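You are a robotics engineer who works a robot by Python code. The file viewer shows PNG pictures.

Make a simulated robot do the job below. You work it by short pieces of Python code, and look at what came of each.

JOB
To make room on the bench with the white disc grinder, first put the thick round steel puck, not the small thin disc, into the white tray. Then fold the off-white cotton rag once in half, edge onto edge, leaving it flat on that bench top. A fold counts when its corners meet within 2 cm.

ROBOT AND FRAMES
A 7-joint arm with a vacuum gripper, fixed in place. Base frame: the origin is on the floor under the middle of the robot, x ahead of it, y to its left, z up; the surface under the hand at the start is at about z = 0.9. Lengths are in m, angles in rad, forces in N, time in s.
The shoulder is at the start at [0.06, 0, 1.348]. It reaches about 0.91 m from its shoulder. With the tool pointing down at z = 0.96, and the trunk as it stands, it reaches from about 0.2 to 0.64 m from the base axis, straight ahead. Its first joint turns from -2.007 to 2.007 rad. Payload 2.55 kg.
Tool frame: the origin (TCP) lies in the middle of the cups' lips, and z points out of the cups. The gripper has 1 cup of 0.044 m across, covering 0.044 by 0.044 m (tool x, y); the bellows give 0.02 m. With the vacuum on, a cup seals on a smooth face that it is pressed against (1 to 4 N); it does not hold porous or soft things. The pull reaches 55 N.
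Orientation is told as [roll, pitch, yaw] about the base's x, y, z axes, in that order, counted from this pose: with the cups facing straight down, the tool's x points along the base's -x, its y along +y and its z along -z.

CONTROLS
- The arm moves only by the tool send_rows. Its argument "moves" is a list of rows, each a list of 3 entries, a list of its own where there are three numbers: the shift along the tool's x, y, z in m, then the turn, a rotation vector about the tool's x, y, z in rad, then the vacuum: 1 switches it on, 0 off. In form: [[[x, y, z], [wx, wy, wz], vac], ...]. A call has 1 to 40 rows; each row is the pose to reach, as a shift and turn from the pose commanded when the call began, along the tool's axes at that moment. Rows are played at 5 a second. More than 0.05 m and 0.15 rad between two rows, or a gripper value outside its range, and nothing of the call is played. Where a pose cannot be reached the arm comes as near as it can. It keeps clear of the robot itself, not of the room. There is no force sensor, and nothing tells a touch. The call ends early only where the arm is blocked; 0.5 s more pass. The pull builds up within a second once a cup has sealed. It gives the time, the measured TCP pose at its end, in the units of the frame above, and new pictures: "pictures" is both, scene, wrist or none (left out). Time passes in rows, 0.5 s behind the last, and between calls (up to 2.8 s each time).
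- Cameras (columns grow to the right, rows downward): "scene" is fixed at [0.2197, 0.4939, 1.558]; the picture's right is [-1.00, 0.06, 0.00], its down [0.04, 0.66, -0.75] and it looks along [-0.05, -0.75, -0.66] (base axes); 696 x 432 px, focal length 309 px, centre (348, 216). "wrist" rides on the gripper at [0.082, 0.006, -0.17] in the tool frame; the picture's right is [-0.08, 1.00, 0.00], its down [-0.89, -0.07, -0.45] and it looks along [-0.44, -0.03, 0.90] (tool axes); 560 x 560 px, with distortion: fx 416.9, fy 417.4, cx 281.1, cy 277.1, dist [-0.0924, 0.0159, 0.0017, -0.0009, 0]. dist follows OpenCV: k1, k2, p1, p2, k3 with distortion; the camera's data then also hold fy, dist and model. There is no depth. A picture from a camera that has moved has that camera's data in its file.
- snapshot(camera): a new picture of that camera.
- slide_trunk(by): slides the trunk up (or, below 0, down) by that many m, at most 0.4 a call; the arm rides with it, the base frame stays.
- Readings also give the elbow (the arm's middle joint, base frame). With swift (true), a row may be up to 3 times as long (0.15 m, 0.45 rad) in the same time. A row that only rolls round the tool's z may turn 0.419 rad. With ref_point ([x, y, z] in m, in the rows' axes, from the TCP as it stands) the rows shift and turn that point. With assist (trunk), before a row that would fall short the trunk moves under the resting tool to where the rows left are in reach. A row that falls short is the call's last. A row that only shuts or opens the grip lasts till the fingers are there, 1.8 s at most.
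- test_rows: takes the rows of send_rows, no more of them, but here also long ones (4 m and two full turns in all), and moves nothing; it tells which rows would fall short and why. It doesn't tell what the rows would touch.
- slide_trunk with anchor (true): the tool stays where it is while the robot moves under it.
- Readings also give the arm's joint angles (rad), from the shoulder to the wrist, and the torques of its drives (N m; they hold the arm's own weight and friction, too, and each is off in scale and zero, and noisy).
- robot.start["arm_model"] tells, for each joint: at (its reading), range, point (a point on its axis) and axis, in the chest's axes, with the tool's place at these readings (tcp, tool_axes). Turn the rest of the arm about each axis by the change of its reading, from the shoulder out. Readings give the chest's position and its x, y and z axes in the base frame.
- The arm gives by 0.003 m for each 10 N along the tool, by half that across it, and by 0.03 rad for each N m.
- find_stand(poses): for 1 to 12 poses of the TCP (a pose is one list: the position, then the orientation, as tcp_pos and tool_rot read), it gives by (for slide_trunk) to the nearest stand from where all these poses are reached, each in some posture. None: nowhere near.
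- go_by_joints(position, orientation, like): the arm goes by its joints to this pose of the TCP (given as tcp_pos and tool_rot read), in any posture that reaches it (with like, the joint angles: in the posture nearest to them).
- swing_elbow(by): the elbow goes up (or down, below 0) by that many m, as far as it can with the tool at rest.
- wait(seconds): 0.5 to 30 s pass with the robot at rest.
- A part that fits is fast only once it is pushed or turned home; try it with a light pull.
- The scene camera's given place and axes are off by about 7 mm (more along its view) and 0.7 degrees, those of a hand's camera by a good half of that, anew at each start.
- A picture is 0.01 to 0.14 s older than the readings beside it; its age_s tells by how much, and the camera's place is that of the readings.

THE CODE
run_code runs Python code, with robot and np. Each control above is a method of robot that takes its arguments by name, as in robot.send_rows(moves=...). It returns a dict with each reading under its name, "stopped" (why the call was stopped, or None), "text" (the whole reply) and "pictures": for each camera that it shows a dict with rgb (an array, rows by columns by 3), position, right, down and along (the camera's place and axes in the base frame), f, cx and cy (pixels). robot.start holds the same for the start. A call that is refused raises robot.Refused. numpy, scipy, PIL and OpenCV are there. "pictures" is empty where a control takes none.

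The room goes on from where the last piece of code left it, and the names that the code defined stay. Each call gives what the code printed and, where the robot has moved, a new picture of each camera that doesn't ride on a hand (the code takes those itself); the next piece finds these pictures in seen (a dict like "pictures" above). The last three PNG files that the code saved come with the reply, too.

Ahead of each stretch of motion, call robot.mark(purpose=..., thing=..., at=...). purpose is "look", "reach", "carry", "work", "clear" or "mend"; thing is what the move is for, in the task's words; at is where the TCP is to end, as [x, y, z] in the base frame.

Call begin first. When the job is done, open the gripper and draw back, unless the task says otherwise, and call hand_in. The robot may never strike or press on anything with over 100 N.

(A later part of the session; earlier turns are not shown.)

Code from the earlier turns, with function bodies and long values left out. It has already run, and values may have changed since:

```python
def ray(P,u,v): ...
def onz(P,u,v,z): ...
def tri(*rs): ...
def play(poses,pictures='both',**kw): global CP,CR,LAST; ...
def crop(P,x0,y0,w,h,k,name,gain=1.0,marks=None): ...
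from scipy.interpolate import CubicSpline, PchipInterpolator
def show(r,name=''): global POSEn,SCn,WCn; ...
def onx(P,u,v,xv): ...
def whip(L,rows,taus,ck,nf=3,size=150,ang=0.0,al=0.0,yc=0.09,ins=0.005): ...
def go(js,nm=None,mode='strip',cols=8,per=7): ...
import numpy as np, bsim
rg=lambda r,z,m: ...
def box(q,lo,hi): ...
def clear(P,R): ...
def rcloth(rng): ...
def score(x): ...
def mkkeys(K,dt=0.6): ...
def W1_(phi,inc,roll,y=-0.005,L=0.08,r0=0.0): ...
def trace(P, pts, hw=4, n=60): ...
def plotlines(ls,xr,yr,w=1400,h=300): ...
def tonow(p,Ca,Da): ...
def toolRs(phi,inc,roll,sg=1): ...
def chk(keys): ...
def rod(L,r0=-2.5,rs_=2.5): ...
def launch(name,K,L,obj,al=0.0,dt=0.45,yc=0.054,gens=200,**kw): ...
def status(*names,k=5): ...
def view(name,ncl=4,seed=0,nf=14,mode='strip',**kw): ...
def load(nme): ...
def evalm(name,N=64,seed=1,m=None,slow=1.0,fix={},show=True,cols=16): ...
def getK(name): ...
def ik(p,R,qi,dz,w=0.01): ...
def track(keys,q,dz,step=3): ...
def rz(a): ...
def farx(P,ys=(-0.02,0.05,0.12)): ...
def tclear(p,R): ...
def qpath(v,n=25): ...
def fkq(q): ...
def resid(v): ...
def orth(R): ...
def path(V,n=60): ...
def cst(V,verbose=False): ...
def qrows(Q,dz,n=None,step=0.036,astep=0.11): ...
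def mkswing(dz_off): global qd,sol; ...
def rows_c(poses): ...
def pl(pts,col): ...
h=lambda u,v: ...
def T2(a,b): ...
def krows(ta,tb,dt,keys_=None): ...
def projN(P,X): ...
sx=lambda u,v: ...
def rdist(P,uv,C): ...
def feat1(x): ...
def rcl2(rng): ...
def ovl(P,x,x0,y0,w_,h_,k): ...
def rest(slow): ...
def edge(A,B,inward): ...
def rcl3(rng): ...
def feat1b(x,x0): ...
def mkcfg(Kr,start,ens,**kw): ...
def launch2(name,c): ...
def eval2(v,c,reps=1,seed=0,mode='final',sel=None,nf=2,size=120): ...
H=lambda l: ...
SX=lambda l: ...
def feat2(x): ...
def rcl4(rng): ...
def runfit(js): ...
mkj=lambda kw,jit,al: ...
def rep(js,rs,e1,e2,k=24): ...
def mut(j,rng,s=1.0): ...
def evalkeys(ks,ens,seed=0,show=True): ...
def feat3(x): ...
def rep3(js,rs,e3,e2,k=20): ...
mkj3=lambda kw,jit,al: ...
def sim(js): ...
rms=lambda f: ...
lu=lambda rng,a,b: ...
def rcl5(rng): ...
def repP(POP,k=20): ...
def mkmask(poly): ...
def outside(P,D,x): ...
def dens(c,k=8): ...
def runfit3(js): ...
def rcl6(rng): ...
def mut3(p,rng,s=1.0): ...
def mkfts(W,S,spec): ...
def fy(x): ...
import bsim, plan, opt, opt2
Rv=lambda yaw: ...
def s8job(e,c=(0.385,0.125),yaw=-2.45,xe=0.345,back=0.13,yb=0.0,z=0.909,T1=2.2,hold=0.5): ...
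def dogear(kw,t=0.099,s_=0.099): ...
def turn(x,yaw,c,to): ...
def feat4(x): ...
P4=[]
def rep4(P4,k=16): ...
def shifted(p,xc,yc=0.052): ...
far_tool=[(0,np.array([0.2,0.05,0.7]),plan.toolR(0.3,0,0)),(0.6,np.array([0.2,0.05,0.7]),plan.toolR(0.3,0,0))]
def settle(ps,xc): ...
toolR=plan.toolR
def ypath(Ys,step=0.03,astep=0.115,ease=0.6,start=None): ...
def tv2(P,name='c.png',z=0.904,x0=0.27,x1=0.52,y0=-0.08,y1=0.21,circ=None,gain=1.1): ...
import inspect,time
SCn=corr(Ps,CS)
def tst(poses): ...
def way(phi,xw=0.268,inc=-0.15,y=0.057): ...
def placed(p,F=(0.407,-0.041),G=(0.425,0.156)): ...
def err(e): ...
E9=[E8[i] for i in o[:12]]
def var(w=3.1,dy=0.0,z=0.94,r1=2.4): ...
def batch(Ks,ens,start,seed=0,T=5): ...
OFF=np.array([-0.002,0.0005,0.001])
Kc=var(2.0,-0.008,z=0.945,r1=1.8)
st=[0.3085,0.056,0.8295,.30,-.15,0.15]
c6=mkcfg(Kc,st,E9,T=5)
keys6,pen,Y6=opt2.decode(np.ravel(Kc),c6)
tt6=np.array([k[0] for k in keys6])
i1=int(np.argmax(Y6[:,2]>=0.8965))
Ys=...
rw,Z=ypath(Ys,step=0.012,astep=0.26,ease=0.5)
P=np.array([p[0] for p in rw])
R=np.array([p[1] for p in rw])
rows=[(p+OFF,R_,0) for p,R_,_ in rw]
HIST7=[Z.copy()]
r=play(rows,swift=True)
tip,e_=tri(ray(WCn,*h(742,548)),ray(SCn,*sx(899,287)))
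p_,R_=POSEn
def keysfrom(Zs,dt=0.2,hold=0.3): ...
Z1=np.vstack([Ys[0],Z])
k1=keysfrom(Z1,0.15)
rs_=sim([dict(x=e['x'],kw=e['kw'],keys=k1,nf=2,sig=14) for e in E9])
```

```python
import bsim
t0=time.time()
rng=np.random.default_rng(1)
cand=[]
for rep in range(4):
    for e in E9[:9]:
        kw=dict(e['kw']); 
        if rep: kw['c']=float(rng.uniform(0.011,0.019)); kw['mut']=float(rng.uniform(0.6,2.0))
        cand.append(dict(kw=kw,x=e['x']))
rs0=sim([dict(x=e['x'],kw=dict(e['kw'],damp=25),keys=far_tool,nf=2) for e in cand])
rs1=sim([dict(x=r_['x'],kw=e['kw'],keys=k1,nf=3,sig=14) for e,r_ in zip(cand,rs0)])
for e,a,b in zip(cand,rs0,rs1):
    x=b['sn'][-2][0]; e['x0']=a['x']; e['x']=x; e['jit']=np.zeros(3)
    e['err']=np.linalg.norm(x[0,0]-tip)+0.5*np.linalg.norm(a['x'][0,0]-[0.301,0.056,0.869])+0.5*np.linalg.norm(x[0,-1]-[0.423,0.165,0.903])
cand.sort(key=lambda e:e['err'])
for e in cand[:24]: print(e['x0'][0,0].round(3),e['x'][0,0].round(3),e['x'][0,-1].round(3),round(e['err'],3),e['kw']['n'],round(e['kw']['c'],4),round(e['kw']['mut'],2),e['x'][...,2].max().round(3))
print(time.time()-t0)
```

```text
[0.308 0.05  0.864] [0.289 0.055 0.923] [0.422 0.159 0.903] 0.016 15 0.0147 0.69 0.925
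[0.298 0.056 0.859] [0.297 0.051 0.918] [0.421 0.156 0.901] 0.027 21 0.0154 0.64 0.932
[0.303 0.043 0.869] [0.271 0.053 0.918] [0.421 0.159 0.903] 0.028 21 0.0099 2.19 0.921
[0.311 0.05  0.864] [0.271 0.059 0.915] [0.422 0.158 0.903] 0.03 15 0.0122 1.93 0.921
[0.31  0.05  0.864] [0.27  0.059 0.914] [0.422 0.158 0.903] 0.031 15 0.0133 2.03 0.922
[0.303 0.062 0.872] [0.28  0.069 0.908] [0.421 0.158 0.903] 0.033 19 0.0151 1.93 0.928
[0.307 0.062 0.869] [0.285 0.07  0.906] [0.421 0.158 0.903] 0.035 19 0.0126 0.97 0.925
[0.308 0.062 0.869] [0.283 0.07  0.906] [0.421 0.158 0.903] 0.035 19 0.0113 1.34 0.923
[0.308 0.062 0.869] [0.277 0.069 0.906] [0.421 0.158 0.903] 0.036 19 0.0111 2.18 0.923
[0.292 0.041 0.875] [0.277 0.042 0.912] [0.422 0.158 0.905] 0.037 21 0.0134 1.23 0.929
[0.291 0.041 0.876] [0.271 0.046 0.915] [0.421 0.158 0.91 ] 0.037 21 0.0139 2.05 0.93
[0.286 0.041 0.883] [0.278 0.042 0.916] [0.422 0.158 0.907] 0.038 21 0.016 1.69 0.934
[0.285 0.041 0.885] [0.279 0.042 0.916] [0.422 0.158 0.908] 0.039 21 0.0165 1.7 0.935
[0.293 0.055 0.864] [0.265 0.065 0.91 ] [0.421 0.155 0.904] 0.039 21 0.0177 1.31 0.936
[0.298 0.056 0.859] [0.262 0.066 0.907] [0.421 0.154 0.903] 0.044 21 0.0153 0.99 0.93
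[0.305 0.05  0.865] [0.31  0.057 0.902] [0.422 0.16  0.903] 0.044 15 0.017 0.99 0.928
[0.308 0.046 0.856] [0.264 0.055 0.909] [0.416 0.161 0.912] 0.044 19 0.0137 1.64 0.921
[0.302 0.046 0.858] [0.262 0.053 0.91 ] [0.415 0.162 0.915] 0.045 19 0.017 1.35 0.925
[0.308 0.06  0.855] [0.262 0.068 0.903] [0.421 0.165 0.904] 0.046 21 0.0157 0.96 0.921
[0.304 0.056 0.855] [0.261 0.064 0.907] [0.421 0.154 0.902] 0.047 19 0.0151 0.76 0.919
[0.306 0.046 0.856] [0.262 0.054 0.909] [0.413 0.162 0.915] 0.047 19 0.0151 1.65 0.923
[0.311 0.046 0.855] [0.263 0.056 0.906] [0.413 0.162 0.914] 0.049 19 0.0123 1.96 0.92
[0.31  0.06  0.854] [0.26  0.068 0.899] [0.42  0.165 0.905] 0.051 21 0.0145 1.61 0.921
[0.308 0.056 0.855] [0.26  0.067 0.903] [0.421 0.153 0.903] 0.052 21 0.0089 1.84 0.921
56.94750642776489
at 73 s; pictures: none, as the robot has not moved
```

```python
t0=time.time()
E10=[dict(kw=e['kw'],x=e['x'],jit=np.zeros(3)) for e in cand[:12]]
st2=[0.289,0.061,0.899,.27,-.1,1.8]
def var2(w1,w2,z=0.945,y2=0.048,w3=None,e1=1.0,e2=0.3):
    w3=w2-.3 if w3 is None else w3
    return [[0.304,0.06,0.923,.27,0,w1],[0.337,y2,z,.28,.15,w2],[0.368,0.012,z,.3,.3,w3],[0.384,-0.01,0.932,.3,.35,max(w3-1.1,0.4)],[0.403,-0.02,0.927,.3,.35,max(w3-2.0,0.3)]]
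o3_=batch([var2(2.0,2.0),var2(2.3,2.5),var2(2.5,2.9),var2(2.3,2.5,z=0.955)],E10,st2); print(time.time()-t0)
```

```text
near [9.9 0.3 0.5 0.7 0.7 4.8 6.9 6.5 1.6 1.5 0.8 0.4] 
 far [0.6 0.2 0.3 0.3 0.3 0.3 0.3 0.3 0.2 0.3 0.3 0.4] ok 8 cost 0.0253
near [9.9 0.3 1.8 0.6 0.6 0.3 7.  1.2 0.9 1.5 1.7 0.7] 
 far [0.6 0.2 0.7 0.3 0.3 0.3 0.3 0.3 0.2 0.3 0.2 0.4] ok 10 cost 0.0234
near [10.   0.3  1.5  0.5  0.4  0.3  7.   3.2  0.8  1.5  1.7  0.8] 
 far [0.6 0.2 4.1 0.2 0.3 0.3 0.3 0.3 0.2 0.3 0.2 0.3] ok 8 cost 0.0264
near [14.4  0.3  1.5  0.6  0.6  0.3  7.   2.6  0.7  1.7  1.8  1. ] 
 far [0.6 0.2 1.6 0.3 0.3 0.3 0.3 0.3 0.2 0.3 0.2 0.3] ok 9 cost 0.0265
71.52815675735474
at 73 s; pictures: none, as the robot has not moved
```

```python
Kc=var2(2.3,2.5); c7=mkcfg(Kc,st2,E10,T=5)
js,rs_=eval2(Kc,c7,mode='strip',sel=[0,1,6,7],nf=14,size=135)
```

```text
s 12
pen 0.0031 T 2.65 cost 0.033 corners ok 0.5 zmax 0.915
at 73 s; pictures: a.png
```

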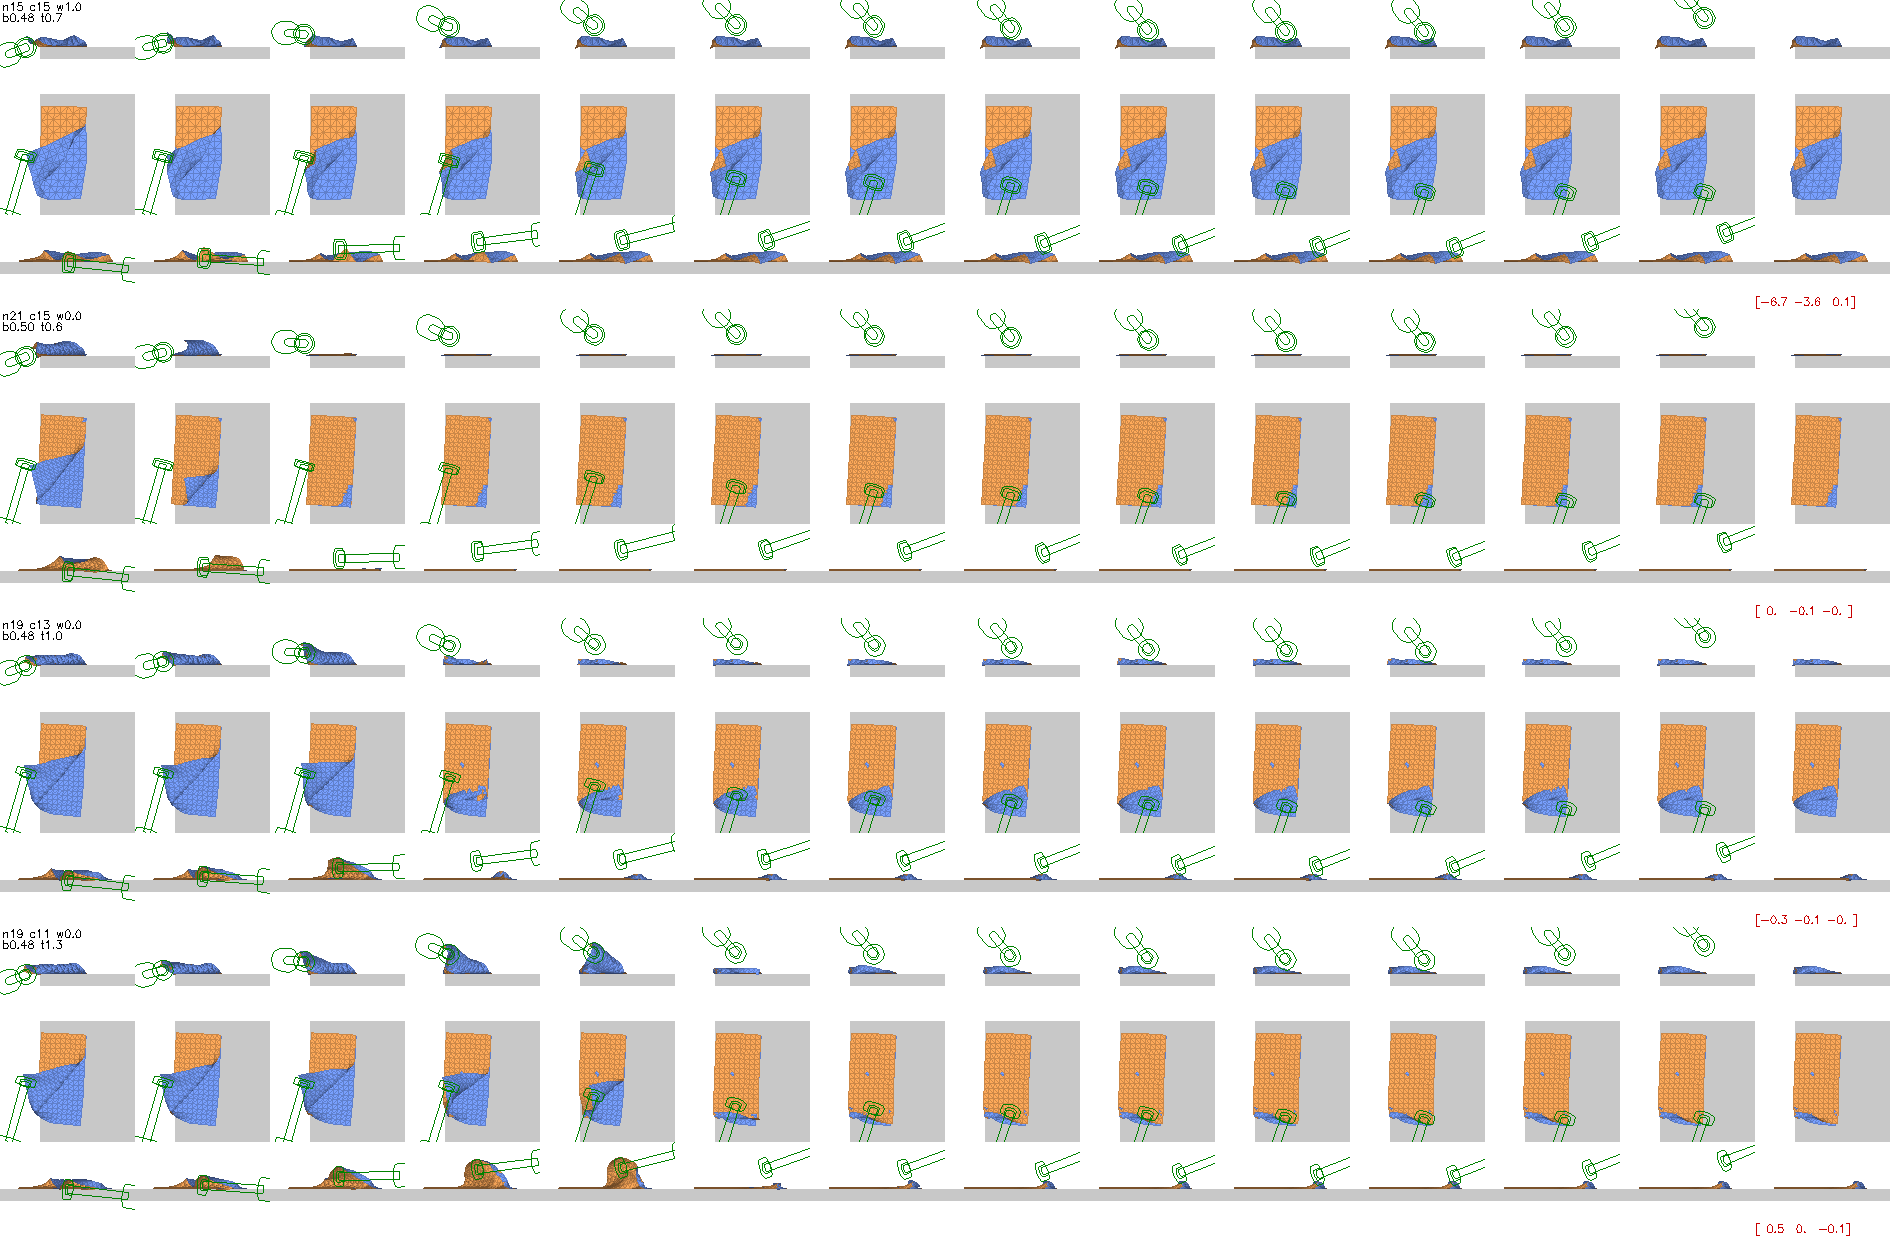

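```python
OFF=np.array([-0.001,-0.001,-0.0005])
Ys=[[0.289,0.061,0.899,.27,-.1,1.8],[0.294,0.060,0.914,.27,-.05,2.25],[0.312,0.058,0.928,.27,0.02,2.8]]
rw,Z=ypath(Ys,step=0.012,astep=0.22,ease=0.5); print(Z.round(3))
P=np.array([p[0] for p in rw]); R=np.array([p[1] for p in rw]); cl=plan.clear(P,R); print(len(rw),cl.round(4))
rows=[(p+OFF,R_,0) for p,R_,_ in rw]; t_=tst(rows); print(t_)
if cl.min()>0 and t_.startswith('every'):
    HIST7.append(Z.copy())
    robot.mark(purpose='work',thing='cotton rag (lift the corner over the edge)',at=[0.312,0.058,0.928])
    r=play(rows,swift=True); show(r)
```

```text
[[ 0.29   0.061  0.903  0.27  -0.087  1.921]
 [ 0.292  0.06   0.909  0.27  -0.068  2.097]
 [ 0.295  0.06   0.915  0.27  -0.044  2.3  ]
 [ 0.3    0.059  0.921  0.27  -0.019  2.504]
 [ 0.307  0.059  0.925  0.27   0.004  2.68 ]
 [ 0.312  0.058  0.928  0.27   0.02   2.8  ]]
6 [0.003 0.005 0.005 0.005 0.004 0.006]
every row is in reach
stopped None [] t 74.7 tcp [0.3123, 0.0579, 0.9271] cmd [0.311 0.057 0.928] rot [1.509, -1.234, -0.211] cmd [ 1.511 -1.229 -0.214]
 q [0.853, 1.094, 0.279, 1.967, -2.142, -1.442, 0.168] tau [-0.78, -13.09, -4.8, 0.86, 0.07, -1.03, -0.01] chest [-0.0002, 0.0003, 1.1829]
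at 75 s; pictures: scene, a.png, b.png
```

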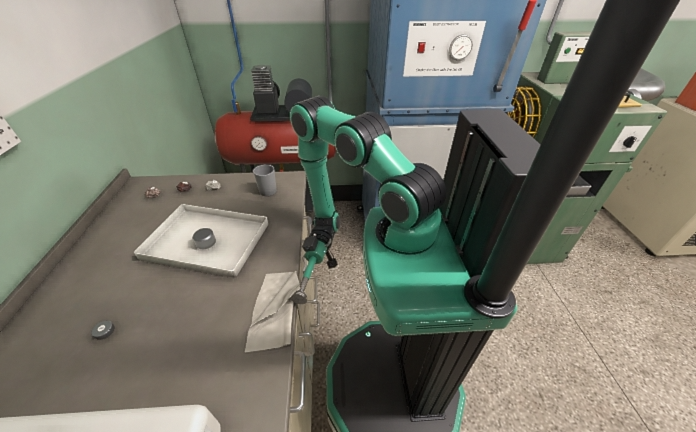

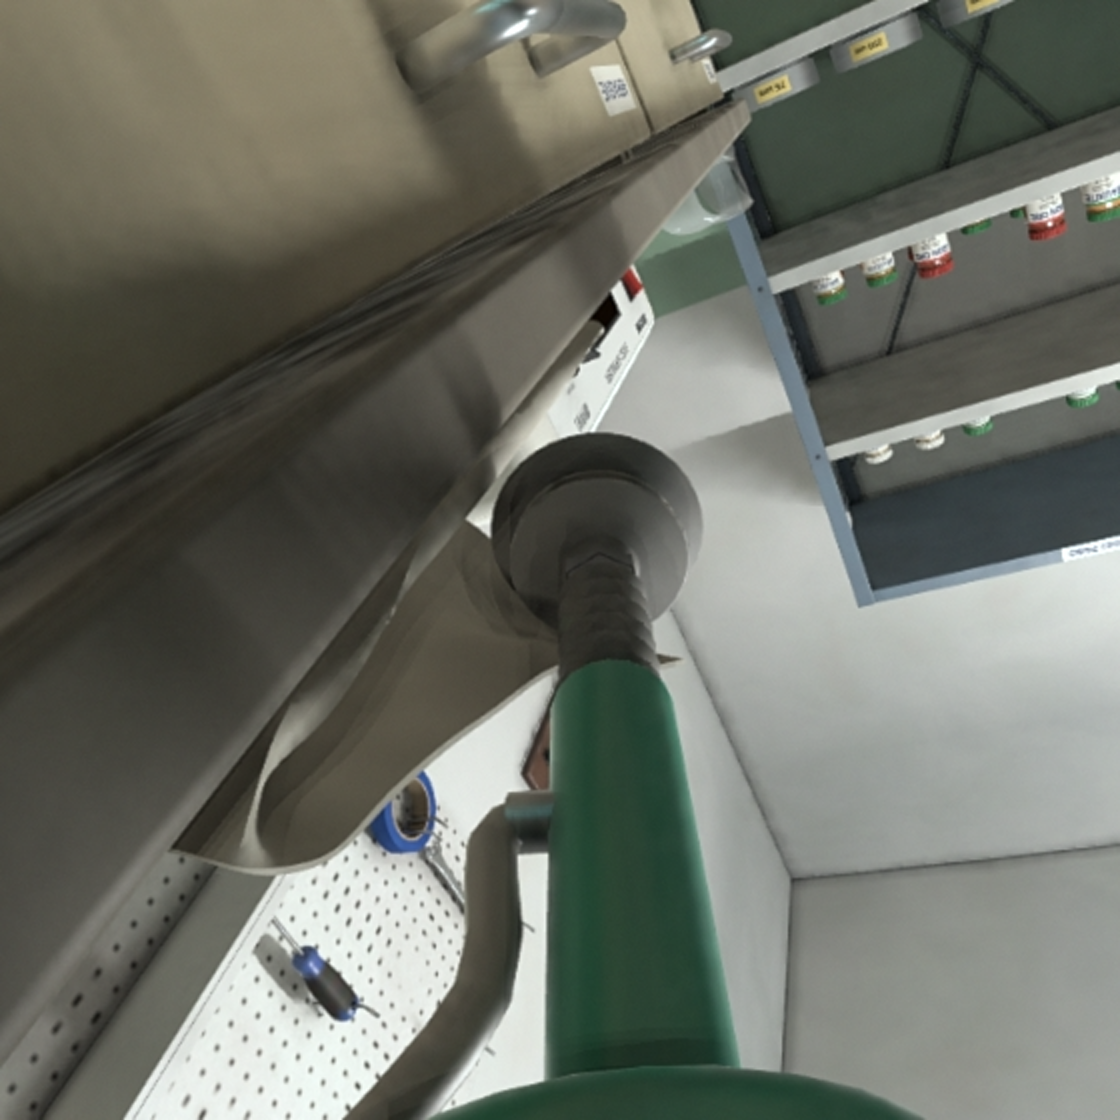

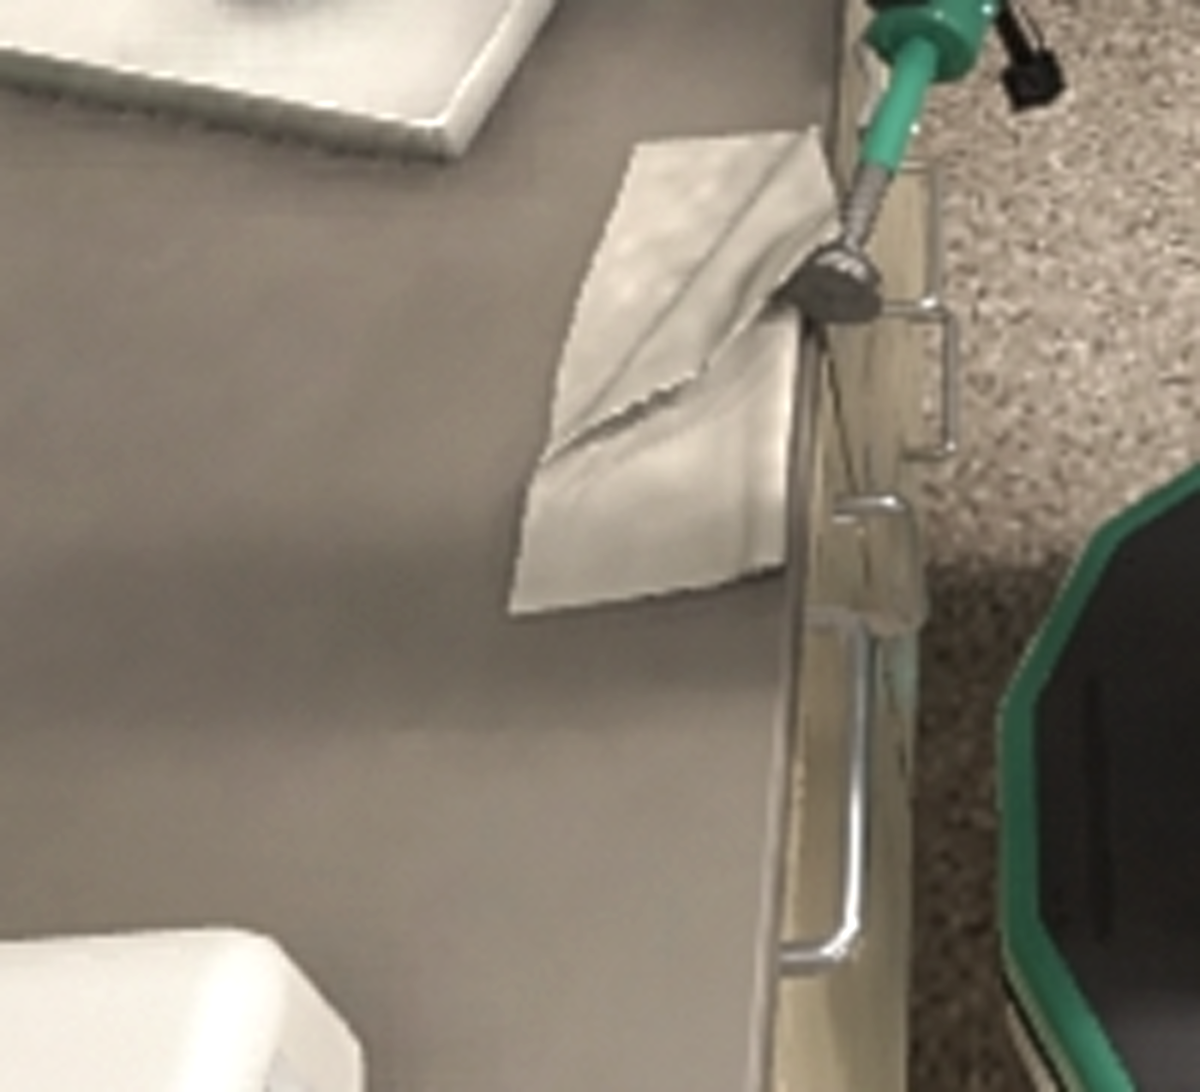

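```python
crop(WCn,70,230,290,220,4,'a.png',1.8); crop(SCn,240,265,75,75,15,'b.png',1.1)
p_,R_=POSEn
for s_ in [(840,215),(843,225),(838,205)]:
    tip,e_=tri(ray(WCn,*h(683,660)),ray(SCn,*sx(*s_))); print(tip,e_,'tool',R_.T@(tip-p_))
print('B',onz(SCn,*sx(541,465),0.904),'A',onz(SCn,*sx(814,127),0.91))
print(tri(ray(WCn,*h(172,850)),ray(SCn,*sx(814,127))))
tv2(SCn)
```

```text
[0.304 0.045 0.957] [np.float64(0.0032), np.float64(0.0032)] tool [-0.027  0.014 -0.016]
[0.303 0.048 0.958] [np.float64(0.0013), np.float64(0.0013)] tool [-0.027  0.016 -0.013]
[0.304 0.041 0.957] [np.float64(0.005), np.float64(0.005)] tool [-0.026  0.013 -0.019]
B [0.421 0.112 0.904] A [ 0.327 -0.042  0.91 ]
(array([ 0.328, -0.048,  0.902]), [np.float64(0.0008), np.float64(0.0008)])
at 75 s; pictures: a.png, b.png, c.png
```

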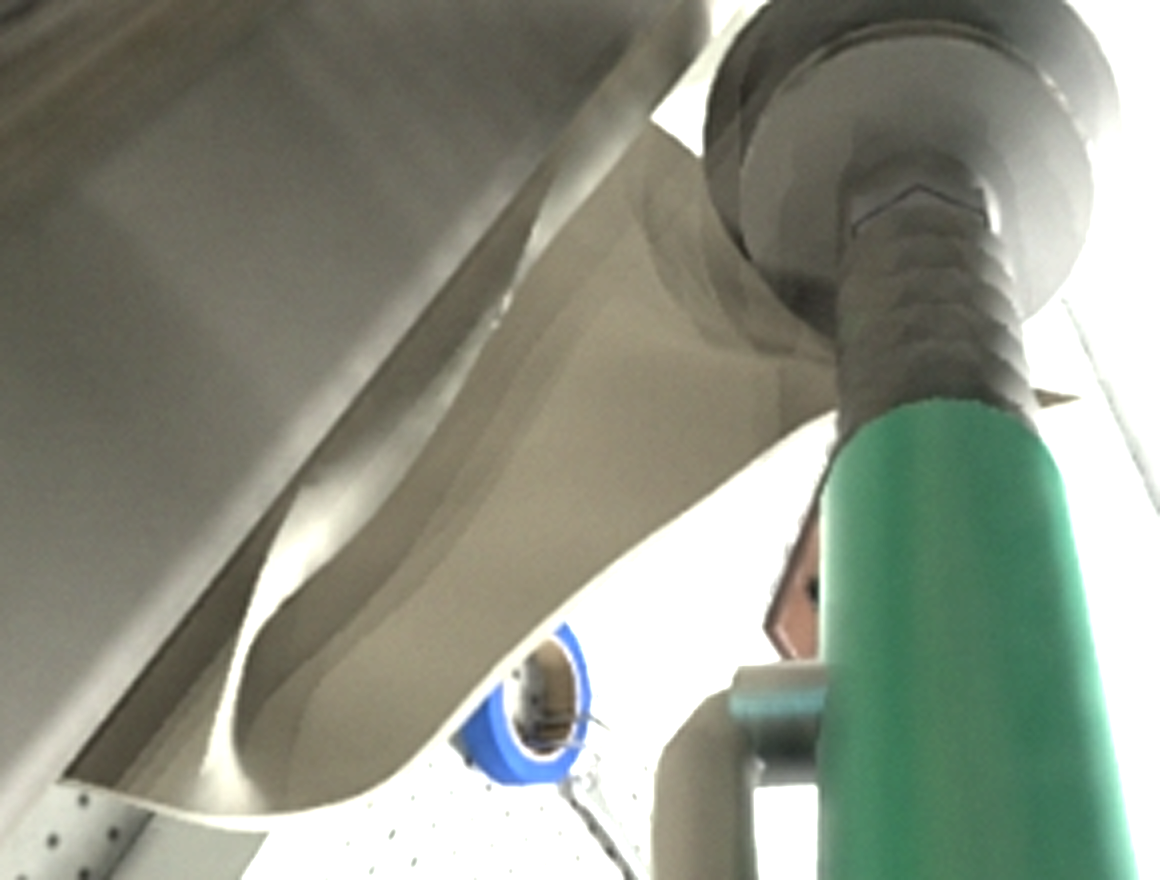

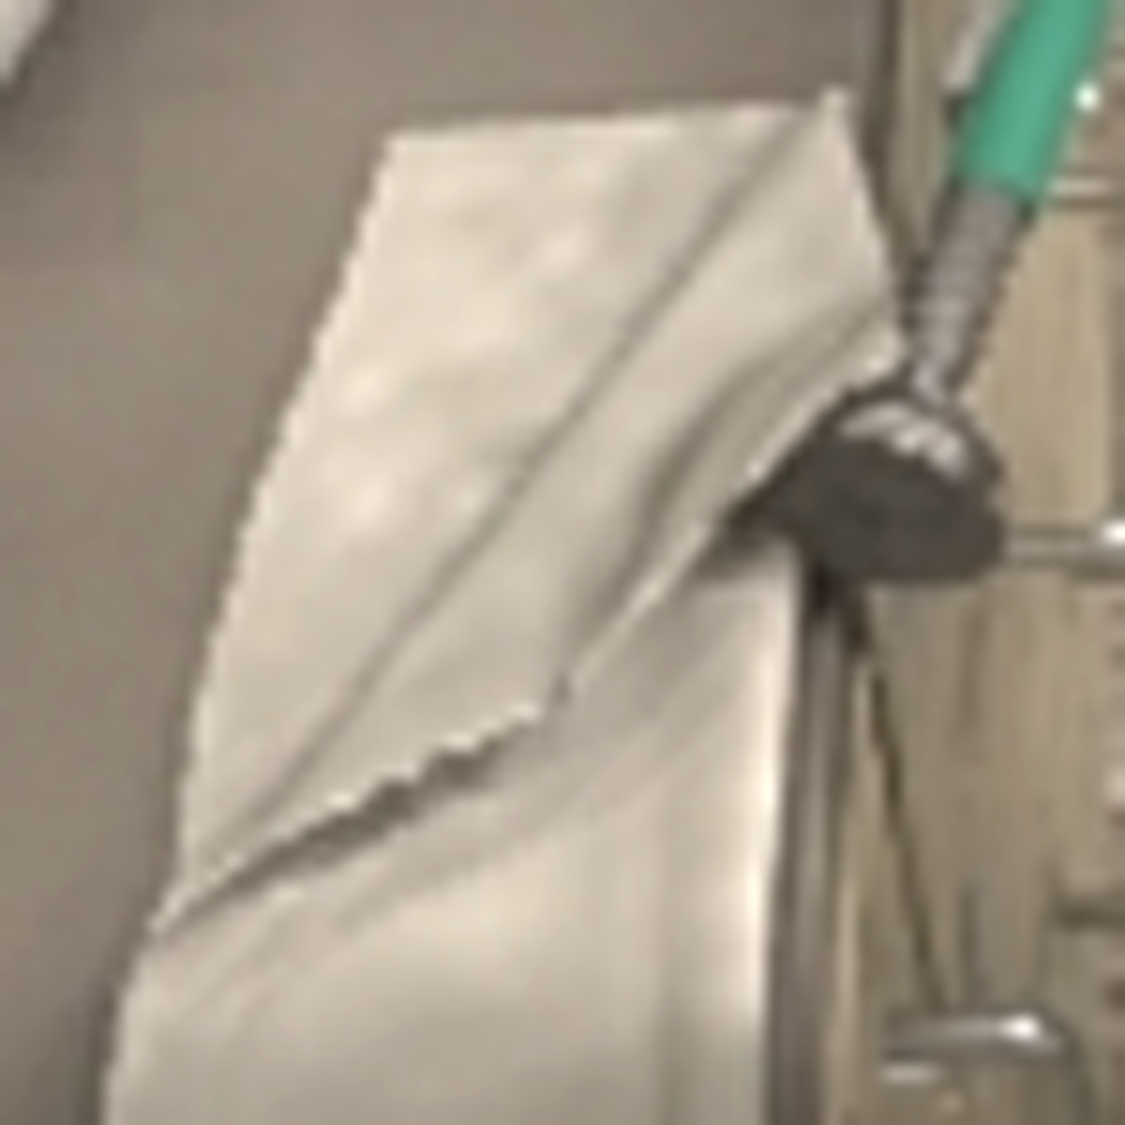

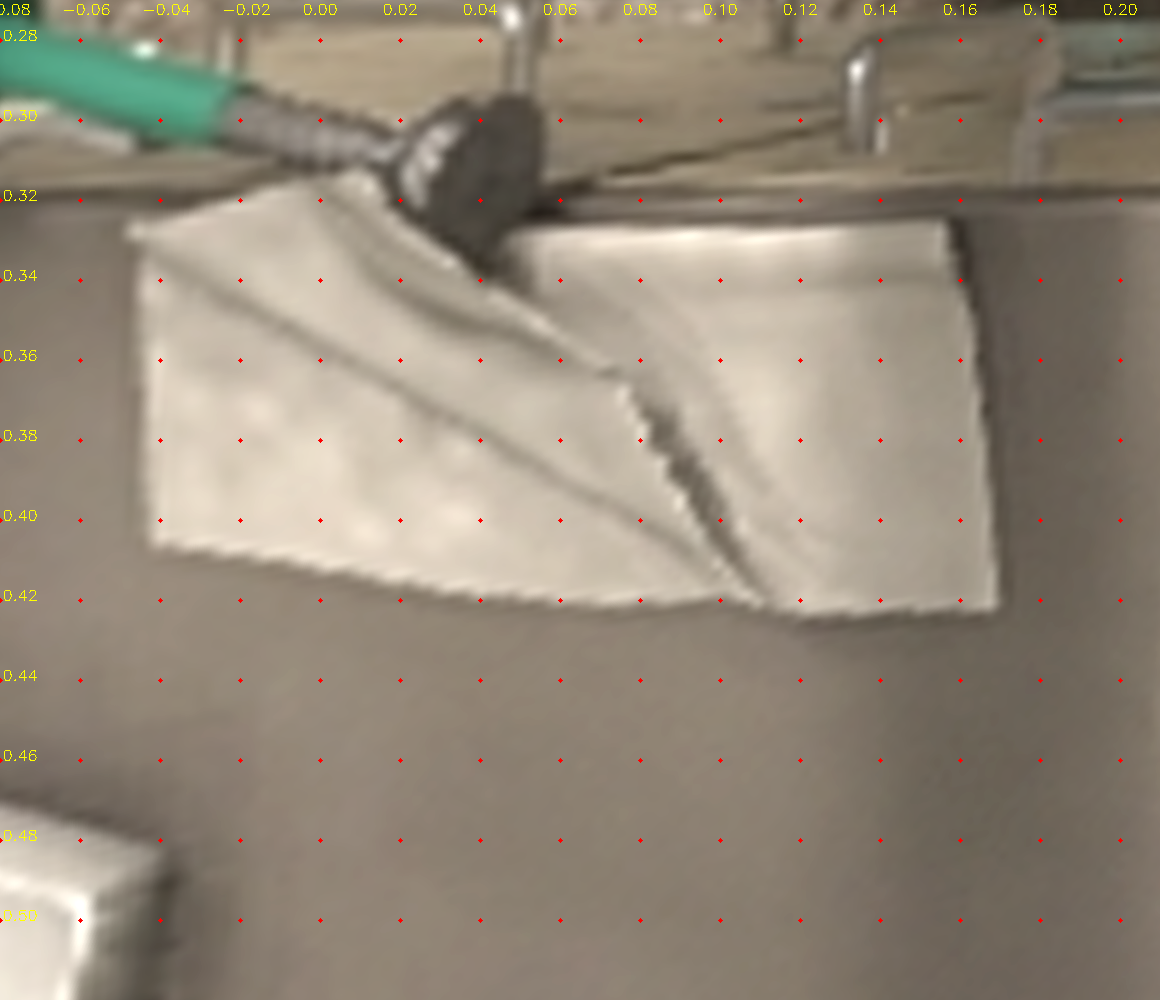

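```python
s_=open('bsim.py').read(); print(s_[:s_.index('if traj is not None:')]); print(far_tool)
```

```text
n-1):
            a,b,c,d=i*n+j,(i+1)*n+j,(i+1)*n+j+1,i*n+j+1
            T+=[(a,b,d),(b,c,d)] if ((i+j+flip)%2 if flip>=2 else flip) else [(a,b,c),(a,c,d)]
    T=np.array(T); E={}
    for t in T:
        for k in range(3): E.setdefault(tuple(sorted((t[k],t[(k+1)%3]))),[]).append(t[(k+2)%3])
    Ed=np.array(list(E)); Q=np.zeros((N,N)); cot=lambda u,v:u@v/np.linalg.norm(np.cross(u,v))
    for (a,b),o in E.items():
        if len(o)<2: continue
        c,d=o; e0=X[b]-X[a];e1=X[c]-X[a];e2=X[d]-X[a];e3=X[c]-X[b];e4=X[d]-X[b]
        c1,c2,c3,c4=cot(e0,e1),cot(e0,e2),cot(-e0,e3),cot(-e0,e4)
        K=np.array([c3+c4,c1+c2,-c1-c3,-c2-c4]); Q[np.ix_([a,b,c,d],[a,b,c,d])]+=np.outer(K,K)/(l*l)
    Q[np.abs(Q)<1e-9]=0
    _M[n,flip,warp]=(l,X,T,Ed,sp.csr_matrix(Q*9.81/l**2)); return _M[n,flip,warp]
DEF=dict(ks=1,warp=1,n=9,flip=False,c=0.012,mub=0.7,mut=1.5,mus=0.9,muc=0.6,damp=3.0,shear=1.0,rad=0.0012,seed=0)
class Sim:
    def __init__(s,cfgs):
        s.cf=cf=[{**DEF,**c} for c in cfgs]; s.B=len(cf); s.sub=10 if max(c['ks'] for c in cf)>1.01 or max(c['n'] for c in cf)>17 else 5; s.dt=5e-3/s.sub; ms=[mesh(c['n'],c['flip'],c['warp']) for c in cf]
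        s.off=np.r_[0,np.cumsum([len(m[1]) for m in ms])]; s.N=s.off[-1]
        s.X=np.concatenate([m[1] for m in ms]); s.T=np.concatenate([m[2]+o for m,o in zip(ms,s.off)]); s.E=np.concatenate([m[3]+o for m,o in zip(ms,s.off)])
        s.ve=np.repeat(np.arange(s.B),np.diff(s.off)); s.te=s.ve[s.T[:,0]]; s.ee=s.ve[s.E[:,0]]
        g=lambda k:np.array([c[k] for c in cf],float); s.mub,s.mut,s.mus,s.muc,s.rad=map(g,('mub','mut','mus','muc','rad')); s.damp=g('damp')[s.ve][:,None]
        s.l=np.array([m[0] for m in ms]); s.Q=sp.block_diag([m[4]*c['c']**3 for m,c in zip(ms,cf)],'csr'); ne=len(s.E)
        s.D=sp.csr_matrix((np.tile([-1.,1],ne),s.E.ravel(),np.arange(ne+1)*2),shape=(ne,s.N)); s.DT=s.D.T.tocsr()
        s.l0=np.linalg.norm(s.D@s.X,axis=1); s.k=np.where(s.l0>1.2*s.l[s.ee],g('shear')[s.ee],1)*1.2e5*g('ks')[s.ee]
        s.x=s.X.copy(); s.v=np.zeros_like(s.x); nt=len(s.T); s.parts=np.array([c.get('parts',PARTS) for c in cf]); s.P=P=s.parts.shape[1]
        s.o1=s.N; s.o2=s.o1+2*ne; s.o3=s.o2+nt*P; s.A=np.zeros((s.o3+s.N,3)); s.uv=np.full((nt*P,2),1/3); s.ext=None; s.pin=None; s.sk=np.zeros(0,int); s.ss=np.zeros(0); s.cand=None; s.Xc=s.X[s.T].mean(1); s.selfc=True; s.it=0; s.wall=None; s.o4=s.o3+s.N; s.o5=s.o4+s.N; s.A=np.zeros((s.o5+ne,3))
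    def place(s,Ls,ycs,als,hold=None):
        L,yc,al=[np.asarray(a,float)[s.ve] for a in (Ls,ycs,als)]; a_,b_=s.X[:,0]-L,s.X[:,1]-0.099; u=a_*np.cos(al)-b_*np.sin(al); x=s.x; r=0.008
        x[:,1]=yc+a_*np.sin(al)+b_*np.cos(al); a=np.clip(-u/r,0,np.pi/2); rest=np.maximum(-u-r*np.pi/2,0); rad=s.rad[s.ve]
        x[:,0]=np.where(u>=0,XE+u,XE-r*np.sin(a)-0.003); x[:,2]=np.where(u>=0,ZB+rad,ZB+rad-r*(1-np.cos(a))-rest)+0.007*np.exp(-(u/0.035)**2)
        for b,c in enumerate(s.cf): x[s.off[b]:s.off[b+1]]+=np.random.default_rng(c['seed']).normal(0,2e-4,(s.off[b+1]-s.off[b],3))
        far=np.nonzero(s.X[:,0]>0.188)[0]; x[far,2]=ZB+rad[far]; s.pin=(far,x[far].copy(),None)
        d=s.damp; s.damp=30; s.run(None,70); s.damp=d; s.pin=None
    def contacts(s,tool):
        x=s.x; out=[]; rad=s.rad; rr=0.003
        i=np.nonzero((x[:,0]>XE+rr)&(x[:,2]<ZB+0.006)&(x[:,2]>ZB-0.012))[0]; m=len(i); e=s.ve[i]
        out.append((i,np.stack([i]*4,1),np.tile([1.,0,0,0],(m,1)),np.tile([0,0,1.],(m,1)),ZB+rad[e],np.zeros((m,3)),s.mub[e],np.full(m,1.2e5)))
        a=x[s.E[:,0]][:,::2]; d=x[s.E[:,1]][:,::2]-a; dd=dot(d,d)+1e-9
        for q,zc in enumerate((ZB-rr,ZB-0.026+rr)):
            cpt=np.array([XE+rr,zc]); t=np.clip(dot(cpt-a,d)/dd,0,1); w=a+t[:,None]*d-cpt; dist=np.sqrt(dot(w,w))+1e-9
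            i=np.nonzero((dist<rr+0.005)&(w[:,0]<0.0005))[0]; m=len(i); n=np.zeros((m,3)); n[:,::2]=w[i]/dist[i,None]; e=s.ee[i]
            W=np.zeros((m,4)); W[:,0]=1-t[i]; W[:,1]=t[i]
            out.append((s.o1+q*len(s.E)+i,s.E[i][:,[0,1,1,1]],W,n,n[:,::2]@cpt+rr+rad[e],np.zeros((m,3)),s.mub[e],np.full(m,3e4)))
        if s.wall is not None:
            xw,zt=s.wall; i=np.nonzero((x[:,0]>xw-0.006)&(x[:,0]<xw+0.005)&(x[:,2]<zt-rr))[0]; m=len(i); e=s.ve[i]
            out.append((s.o4+i,np.stack([i]*4,1),np.tile([1.,0,0,0],(m,1)),np.tile([-1.,0,0],(m,1)),-xw+rad[e],np.zeros((m,3)),s.mub[e],np.full(m,1.2e5)))
            cpt=np.array([xw+rr,zt-rr]); t=np.clip(dot(cpt-a,d)/dd,0,1); w=a+t[:,None]*d-cpt; dist=np.sqrt(dot(w,w))+1e-9
            i=np.nonzero(dist<rr+0.005)[0]; m=len(i); n=np.zeros((m,3)); n[:,::2]=w[i]/dist[i,None]; e=s.ee[i]; W=np.zeros((m,4)); W[:,0]=1-t[i]; W[:,1]=t[i]
            out.append((s.o5+i,s.E[i][:,[0,1,1,1]],W,n,n[:,::2]@cpt+rr+rad[e],np.zeros((m,3)),s.mub[e],np.full(m,3e4)))
        A=x[s.T[:,0]]; e1=x[s.T[:,1]]-A; e2=x[s.T[:,2]]-A; cen=A+(e1+e2)/3
        if tool is not None:
            p,R,vt,om=tool; ax=R[:,:,2]; w=cen-p[s.te]; z=dot(w,ax[s.te]); r=np.sqrt(np.maximum(dot(w,w)-z*z,0)); pa=s.parts[s.te]
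            dist=np.hypot(np.maximum(r[:,None]-pa[:,:,0],0),np.maximum(np.maximum(pa[:,:,1]-z[:,None],z[:,None]-pa[:,:,2]),0))
            ti,pi=np.nonzero(dist<(0.76*s.l[s.te]+0.004)[:,None])
            if len(ti):
                e=s.te[ti]; pp=s.parts[e,pi]; Rr,z0,z1,ro=pp[:,0]-pp[:,3],pp[:,1]+pp[:,3],pp[:,2]-pp[:,3],pp[:,3]; key=ti*s.P+pi
                A_,f1,f2,ax_=A[ti]-p[e],e1[ti],e2[ti],ax[e]; a,b,c=dot(f1,f1),dot(f1,f2),dot(f2,f2); u,v=s.uv[key].T
                for k in range(5):
                    q=A_+u[:,None]*f1+v[:,None]*f2; z=dot(q,ax_); rv=q-z[:,None]*ax_; r=np.sqrt(dot(rv,rv))+1e-9
                    cp=rv*np.minimum(1,Rr/r)[:,None]+np.clip(z,z0,z1)[:,None]*ax_
                    if k<4: u,v=ptri(cp+(cp-q)*(0.7 if k<3 else 0),A_,f1,f2,a,b,c)
                s.uv[key]=np.stack([u,v],1); w=q-cp; dist=np.sqrt(dot(w,w))+1e-9; i=np.nonzero((dist<ro+0.005)&(dist>1e-5))[0]
                n=w[i]/dist[i,None]; e=e[i]; u,v=u[i],v[i]; m=len(i)
                out.append((s.o2+key[i],s.T[ti[i]][:,[0,1,2,2]],np.stack([1-u-v,u,v,0*u],1),n,dot(n,cp[i]+p[e])+ro[i]+rad[e],vt[e]+cross(om[e],q[i]),np.where(pp[i,4]==0,s.mut[e],s.mus[e]),np.full(m,2e4)))
        if s.selfc:
            if s.it%6==0 or s.cand is None:
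                from scipy.spatial import cKDTree
                xs=x/s.l[s.ve][:,None]; cs=cen/s.l[s.te][:,None]; xs[:,1]+=200*s.ve; cs[:,1]+=200*s.te
                pr=cKDTree(xs).sparse_distance_matrix(cKDTree(cs),1.0,output_type='ndarray'); vi,ti=pr['i'],pr['j']; w=s.X[vi]-s.Xc[ti]
                ok=dot(w,w)>(1.25*s.l[s.ve[vi]])**2; s.cand=(vi[ok],ti[ok])
            vi,ti=s.cand
            if len(vi):
                f1,f2=e1[ti],e2[ti]; n=cross(f1,f2); ar=np.sqrt(dot(n,n)); n/=ar[:,None]; w=x[vi]-A[ti]; h=dot(w,n); u=dot(cross(w,f2),n)/ar; v=dot(cross(f1,w),n)/ar
                mg=np.minimum(np.minimum(u,v),1-u-v); key=vi*len(s.T)+ti; sd=np.sign(h)
                if len(s.sk):
                    j=np.minimum(np.searchsorted(s.sk,key),len(s.sk)-1); old=(s.sk[j]==key)&(np.abs(h)<0.004); sd=np.where(old,s.ss[j],sd)
                near=np.nonzero(mg>-0.3)[0]; o=near[np.argsort(key[near])]; s.sk,s.ss=key[o],sd[o]
                i=np.nonzero((mg>-0.05)&(np.abs(h)<0.007))[0]; i=i[np.argsort(-mg[i])]; i=i[np.unique(vi[i],return_index=True)[1]]; m=len(i); e=s.ve[vi[i]]; u,v=u[i],v[i]
                out.append((s.o3+vi[i],np.column_stack([vi[i],s.T[ti[i]]]),np.stack([1+0*u,u+v-1,-u,-v],1),n[i]*sd[i,None],2*rad[e],np.zeros((m,3)),s.muc[e],np.full(m,3e4)))
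        return [np.concatenate(a) for a in zip(*out)]
    def run(s,traj,steps,snaps=None,at=()):
        # traj: (P[t,B,3],R[t,B,3,3]) at 5 ms
        dt=s.dt
        for it in range(steps):
            tool=None; s.it+=1
            
[(0, array([0.2 , 0.05, 0.7 ]), array([[ 0.   ,  0.955,  0.296],
       [ 0.   , -0.296,  0.955],
       [ 1.   ,  0.   ,  0.   ]])), (0.6, array([0.2 , 0.05, 0.7 ]), array([[ 0.   ,  0.955,  0.296],
       [ 0.   , -0.296,  0.955],
       [ 1.   ,  0.   ,  0.   ]]))]
at 75 s; pictures: none, as the robot has not moved
```

```python
t0=time.time()
def foldpts(P,sel,a,n,r):
    P=P.copy(); s=(P[:,:2]-a)@n; m=sel&(s>0); th=np.minimum(s/r,np.pi)
    P[m,:2]+=((-s+r*np.sin(th)-np.maximum(s-np.pi*r,0))[:,None]*n)[m]; P[m,2]+=(r*(1-np.cos(th)))[m]; return P,s
def build(kw,rng):
    X=bsim.mesh(kw['n'],kw['flip'],kw['warp'])[1]; W=X[:,0].max()
    F=np.array([0.408,-0.044]); a=rng.normal(0.066,0.012); ev=np.array([np.sin(a),np.cos(a)]); eu=np.array([np.cos(a),-np.sin(a)])
    P=np.c_[F+(X[:,:1]-W)*eu+X[:,1:2]*ev,np.full(len(X),0.9015)]; r=0.002
    xc=0.5*(0.424+0.408+np.sin(a)*W-W)+np.pi*r/2+rng.normal(0,0.001)
    P,s=foldpts(P,np.ones(len(P),bool),np.array([xc,0]),np.array([-1.,0]),r)
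    A=np.array([0.324+rng.normal(0,0.002),-0.038]); B=np.array([0.424,0.134+rng.normal(0,0.006)]); d=(B-A)/np.linalg.norm(B-A); n=np.array([d[1],-d[0]])
    P,_=foldpts(P,s>0.002,A-n*np.pi*r/2,n,r*1.2)
    return (P+rng.normal(0,1e-4,P.shape)).reshape(kw['n'],kw['n'],3)
def rkw(rng):
    kw=dict(P4[rng.integers(32)]['kw']); kw.update(n=int(rng.choice([13,15,17,19])),flip=int(rng.integers(4)),warp=int(rng.integers(2)),c=float(rng.uniform(0.008,0.017)),mut=float(rng.uniform(0.5,1.8)),muc=float(rng.uniform(0.3,1.0)),mub=float(rng.uniform(0.4,0.8)),seed=int(rng.integers(1e6)))
    pa=kw['parts'].copy(); pa[0,1]=-rng.uniform(0.012,0.022); kw['parts']=pa; return kw
Z2=np.vstack([[0.289,0.061,0.899,.27,-.1,1.8],HIST7[1]]); k2=keysfrom(Z2,0.18)
OBS=dict(t0=np.array([0.301,0.056,0.869]),t1=np.array([0.285,0.056,0.930]),t2=np.array([0.303,0.049,0.958]))
def By(x):
    e=x[0]; i=np.nonzero(e[:,0]>e[-1,0]-0.006)[0].min(); return e[i,1]
def replay(cs):
    r0=sim([dict(x=e['xi'],kw=dict(e['kw'],damp=25),keys=far_tool,nf=2) for e in cs])
    r1=sim([dict(x=a['x'],kw=e['kw'],keys=k1,nf=3,sig=14) for e,a in zip(cs,r0)])
    r2=sim([dict(x=a['sn'][-2][0],kw=e['kw'],keys=k2,nf=3,sig=14) for e,a in zip(cs,r1)])
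    for e,a,b,c in zip(cs,r0,r1,r2):
        e['x0'],e['x1'],e['x']=a['x'],b['sn'][-2][0],c['sn'][-2][0]; e['jit']=np.zeros(3); x=e['x']
        e['E']=np.array([np.linalg.norm(e['x0'][0,0]-OBS['t0']),np.linalg.norm(e['x1'][0,0]-OBS['t1']),np.linalg.norm(x[0,0]-OBS['t2']),np.linalg.norm(x[0,-1]-[0.423,0.169,0.904]),np.linalg.norm(x[-1,0,:2]-[0.407,-0.043]),abs(By(x)-0.115)])
        e['err']=float(np.nan_to_num(e['E'],nan=1)@[0.4,0.6,1,0.5,0.5,0.3])
    return cs
rng=np.random.default_rng(5); CS1=[]
for i in range(96):
    kw=rkw(rng); CS1.append(dict(kw=kw,xi=build(kw,rng)))
replay(CS1); CS1.sort(key=lambda e:e['err'])
def lst(cs):
    for e in cs: k=e['kw']; print((e['E']*1000).round().astype(int),round(e['err'],3),'n',k['n'],k['flip'],k['warp'],'c',round(k['c'],4),'mut',round(k['mut'],2),'muc',round(k['muc'],2),'mus',round(k['mus'],2),'L',k['parts'][0,1].round(3),e['x'][0,0].round(3))
lst(CS1[:20]); print(time.time()-t0)
```

```text
[12  8 13 14  9 10] 0.037 n 13 3 1 c 0.0121 mut 1.43 muc 0.62 mus 0.95 L -0.012 [0.3   0.057 0.949]
[16 17  9  7  7 13] 0.037 n 17 3 1 c 0.0107 mut 0.55 muc 0.99 mus 0.68 L -0.019 [0.305 0.056 0.952]
[13 11 19  8  1  8] 0.039 n 15 2 0 c 0.0126 mut 1.37 muc 0.87 mus 0.53 L -0.017 [0.297 0.065 0.949]
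[10 18 24  5  1  9] 0.044 n 15 0 0 c 0.0105 mut 1.48 muc 0.75 mus 0.62 L -0.021 [0.294 0.064 0.941]
[11 15 26  4  1  8] 0.045 n 17 3 0 c 0.0142 mut 0.75 muc 0.44 mus 0.77 L -0.018 [0.305 0.07  0.943]
[ 6 16 27  3  1 12] 0.045 n 19 0 0 c 0.0157 mut 1.8 muc 0.6 mus 1.01 L -0.013 [0.285 0.063 0.943]
[11 13 26  6  7  7] 0.046 n 19 1 1 c 0.0152 mut 1.42 muc 0.57 mus 0.85 L -0.012 [0.288 0.063 0.942]
[12 12 19 10  2 33] 0.047 n 15 0 0 c 0.0123 mut 1.3 muc 0.52 mus 0.47 L -0.019 [0.29  0.055 0.946]
[ 6 12 27  8  1 24] 0.048 n 17 0 0 c 0.0112 mut 1.79 muc 0.51 mus 1.12 L -0.02 [0.287 0.063 0.941]
[12 19 27  5  2  7] 0.049 n 13 2 0 c 0.0099 mut 0.68 muc 0.51 mus 0.78 L -0.016 [0.313 0.059 0.936]
[ 9  9 21 12  7 33] 0.05 n 17 0 1 c 0.009 mut 1.15 muc 0.31 mus 0.95 L -0.014 [0.292 0.062 0.945]
[14 20 28  4  1 10] 0.051 n 19 3 0 c 0.0118 mut 0.98 muc 0.88 mus 0.98 L -0.018 [0.288 0.063 0.939]
[12 21 30  6  1  1] 0.051 n 19 3 0 c 0.0139 mut 0.94 muc 0.44 mus 1.1 L -0.014 [0.286 0.063 0.939]
[12 17 30  5  1 11] 0.052 n 17 0 0 c 0.0095 mut 1.1 muc 0.63 mus 0.98 L -0.017 [0.327 0.06  0.945]
[17 21 24  6  8  7] 0.052 n 19 2 1 c 0.0107 mut 0.83 muc 0.79 mus 0.78 L -0.014 [0.291 0.064 0.943]
[24 23 16  7  7 21] 0.052 n 19 1 1 c 0.0123 mut 0.83 muc 0.59 mus 0.85 L -0.017 [0.31  0.06  0.949]
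[ 6 20 33  4  1 12] 0.053 n 19 0 0 c 0.012 mut 1.22 muc 0.4 mus 0.71 L -0.019 [0.283 0.064 0.937]
[18 14 28 10 10  1] 0.053 n 13 0 1 c 0.0151 mut 1.21 muc 0.78 mus 1.19 L -0.013 [0.285 0.063 0.942]
[ 4 21 34  5  1 12] 0.054 n 15 0 0 c 0.0145 mut 1.67 muc 0.57 mus 0.76 L -0.014 [0.285 0.066 0.936]
[10 21 15 15  8 38] 0.054 n 13 3 1 c 0.0115 mut 1.08 muc 0.96 mus 1.12 L -0.016 [0.316 0.049 0.952]
146.7175178527832
at 75 s; pictures: none, as the robot has not moved
```

```python
t0=time.time()
E11=[dict(kw=e['kw'],x=e['x'],jit=np.zeros(3)) for e in CS1[:12]]
st3=[0.3123,0.058,0.9275,.27,0.02,2.8]
VA=[[0.337,0.046,0.945,.28,.15,3.1],[0.368,0.012,0.945,.3,.3,2.8],[0.384,-0.01,0.932,.3,.35,1.7],[0.403,-0.02,0.927,.3,.35,0.8]]
VB=[[0.335,0.044,0.933,.28,.15,3.4],[0.362,0.015,0.936,.3,.3,3.4],[0.382,-0.01,0.932,.3,.35,2.6],[0.403,-0.02,0.93,.3,.35,1.5]]
VC=[[0.332,0.046,0.93,.28,.15,3.0],[0.355,0.015,0.93,.3,.3,3.0],[0.375,-0.015,0.93,.3,.35,2.6],[0.395,-0.035,0.93,.3,.35,1.8]]
def batch(Ks,ens,start,seed=0,T=5,pr=False):
    out=[]
    for K_ in Ks:
        c=mkcfg(K_,start,ens,T=T); dec=opt2.decode(np.ravel(K_),c); rng=np.random.default_rng(seed)
        rs=sim([opt2.mkjob(dec,e,opt2.rj(rng)) for e in ens]); out.append(rs)
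        g=np.array([np.linalg.norm(r_['x'][0,[0,-1]]-r_['x'][-1,[0,-1]],axis=1) for r_ in rs])
        print('near',(g[:,0]*100).round(1),'\n dx ',np.array([100*(r_['x'][0,0,0]-r_['x'][-1,0,0]) for r_ in rs]).round(1),'\n far',(g[:,1]*100).round(1),'ok',(g.max(1)<0.02).sum(),'cost',np.mean([opt2.cost(r_) for r_ in rs]).round(4),'pen',round(dec[1],4),flush=True)
    return out
o4_=batch([VA,VB,VC],E11,st3); print(time.time()-t0)
c8=mkcfg(VB,st3,E11,T=5); js,rs_=eval2(VB,c8,mode='strip',sel=[0,1,2,3],nf=14,size=135)
```

```text
near [ 4.9  5.6  2.5  3.3 14.3  2.5  2.9  3.1  2.5 15.2  3.3  3.2] 
 dx  [-0.2 -1.7  2.3  3.  -8.4  2.4  2.9  2.9  2.5 -9.5  3.2  2.9] 
 far [2.2 1.7 0.9 1.3 1.3 0.9 2.4 1.1 1.4 1.3 1.4 1.3] ok 0 cost 0.0503 pen 0.002
near [13.7  6.9  2.2  1.6 14.2  2.1  4.5  4.3  0.7 11.4  1.8  3. ] 
 dx  [-7.7 -2.2  2.  -1.5 -8.5  2.   4.4 -4.2 -0.7 -5.7 -1.7 -3. ] 
 far [2.2 1.7 0.8 4.1 1.3 0.4 4.7 5.8 5.1 1.4 3.5 4.5] ok 0 cost 0.0563 pen 0.0041
near [3.6 5.6 2.7 3.3 8.1 2.6 3.2 3.  3.6 8.5 3.1 4.2] 
 dx  [ 0.  -1.7  2.5  3.   0.8  2.5  2.   2.8  3.2 -4.   3.  -0.1] 
 far [2.2 1.7 1.  1.3 1.3 0.9 6.5 1.1 3.2 1.1 1.4 1.1] ok 0 cost 0.0496 pen 0.0014
45.97787261009216
s 11
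pen 0.0041 T 2.35 cost 0.0587 corners ok 0.0 zmax 0.917
at 75 s; pictures: a.png
```

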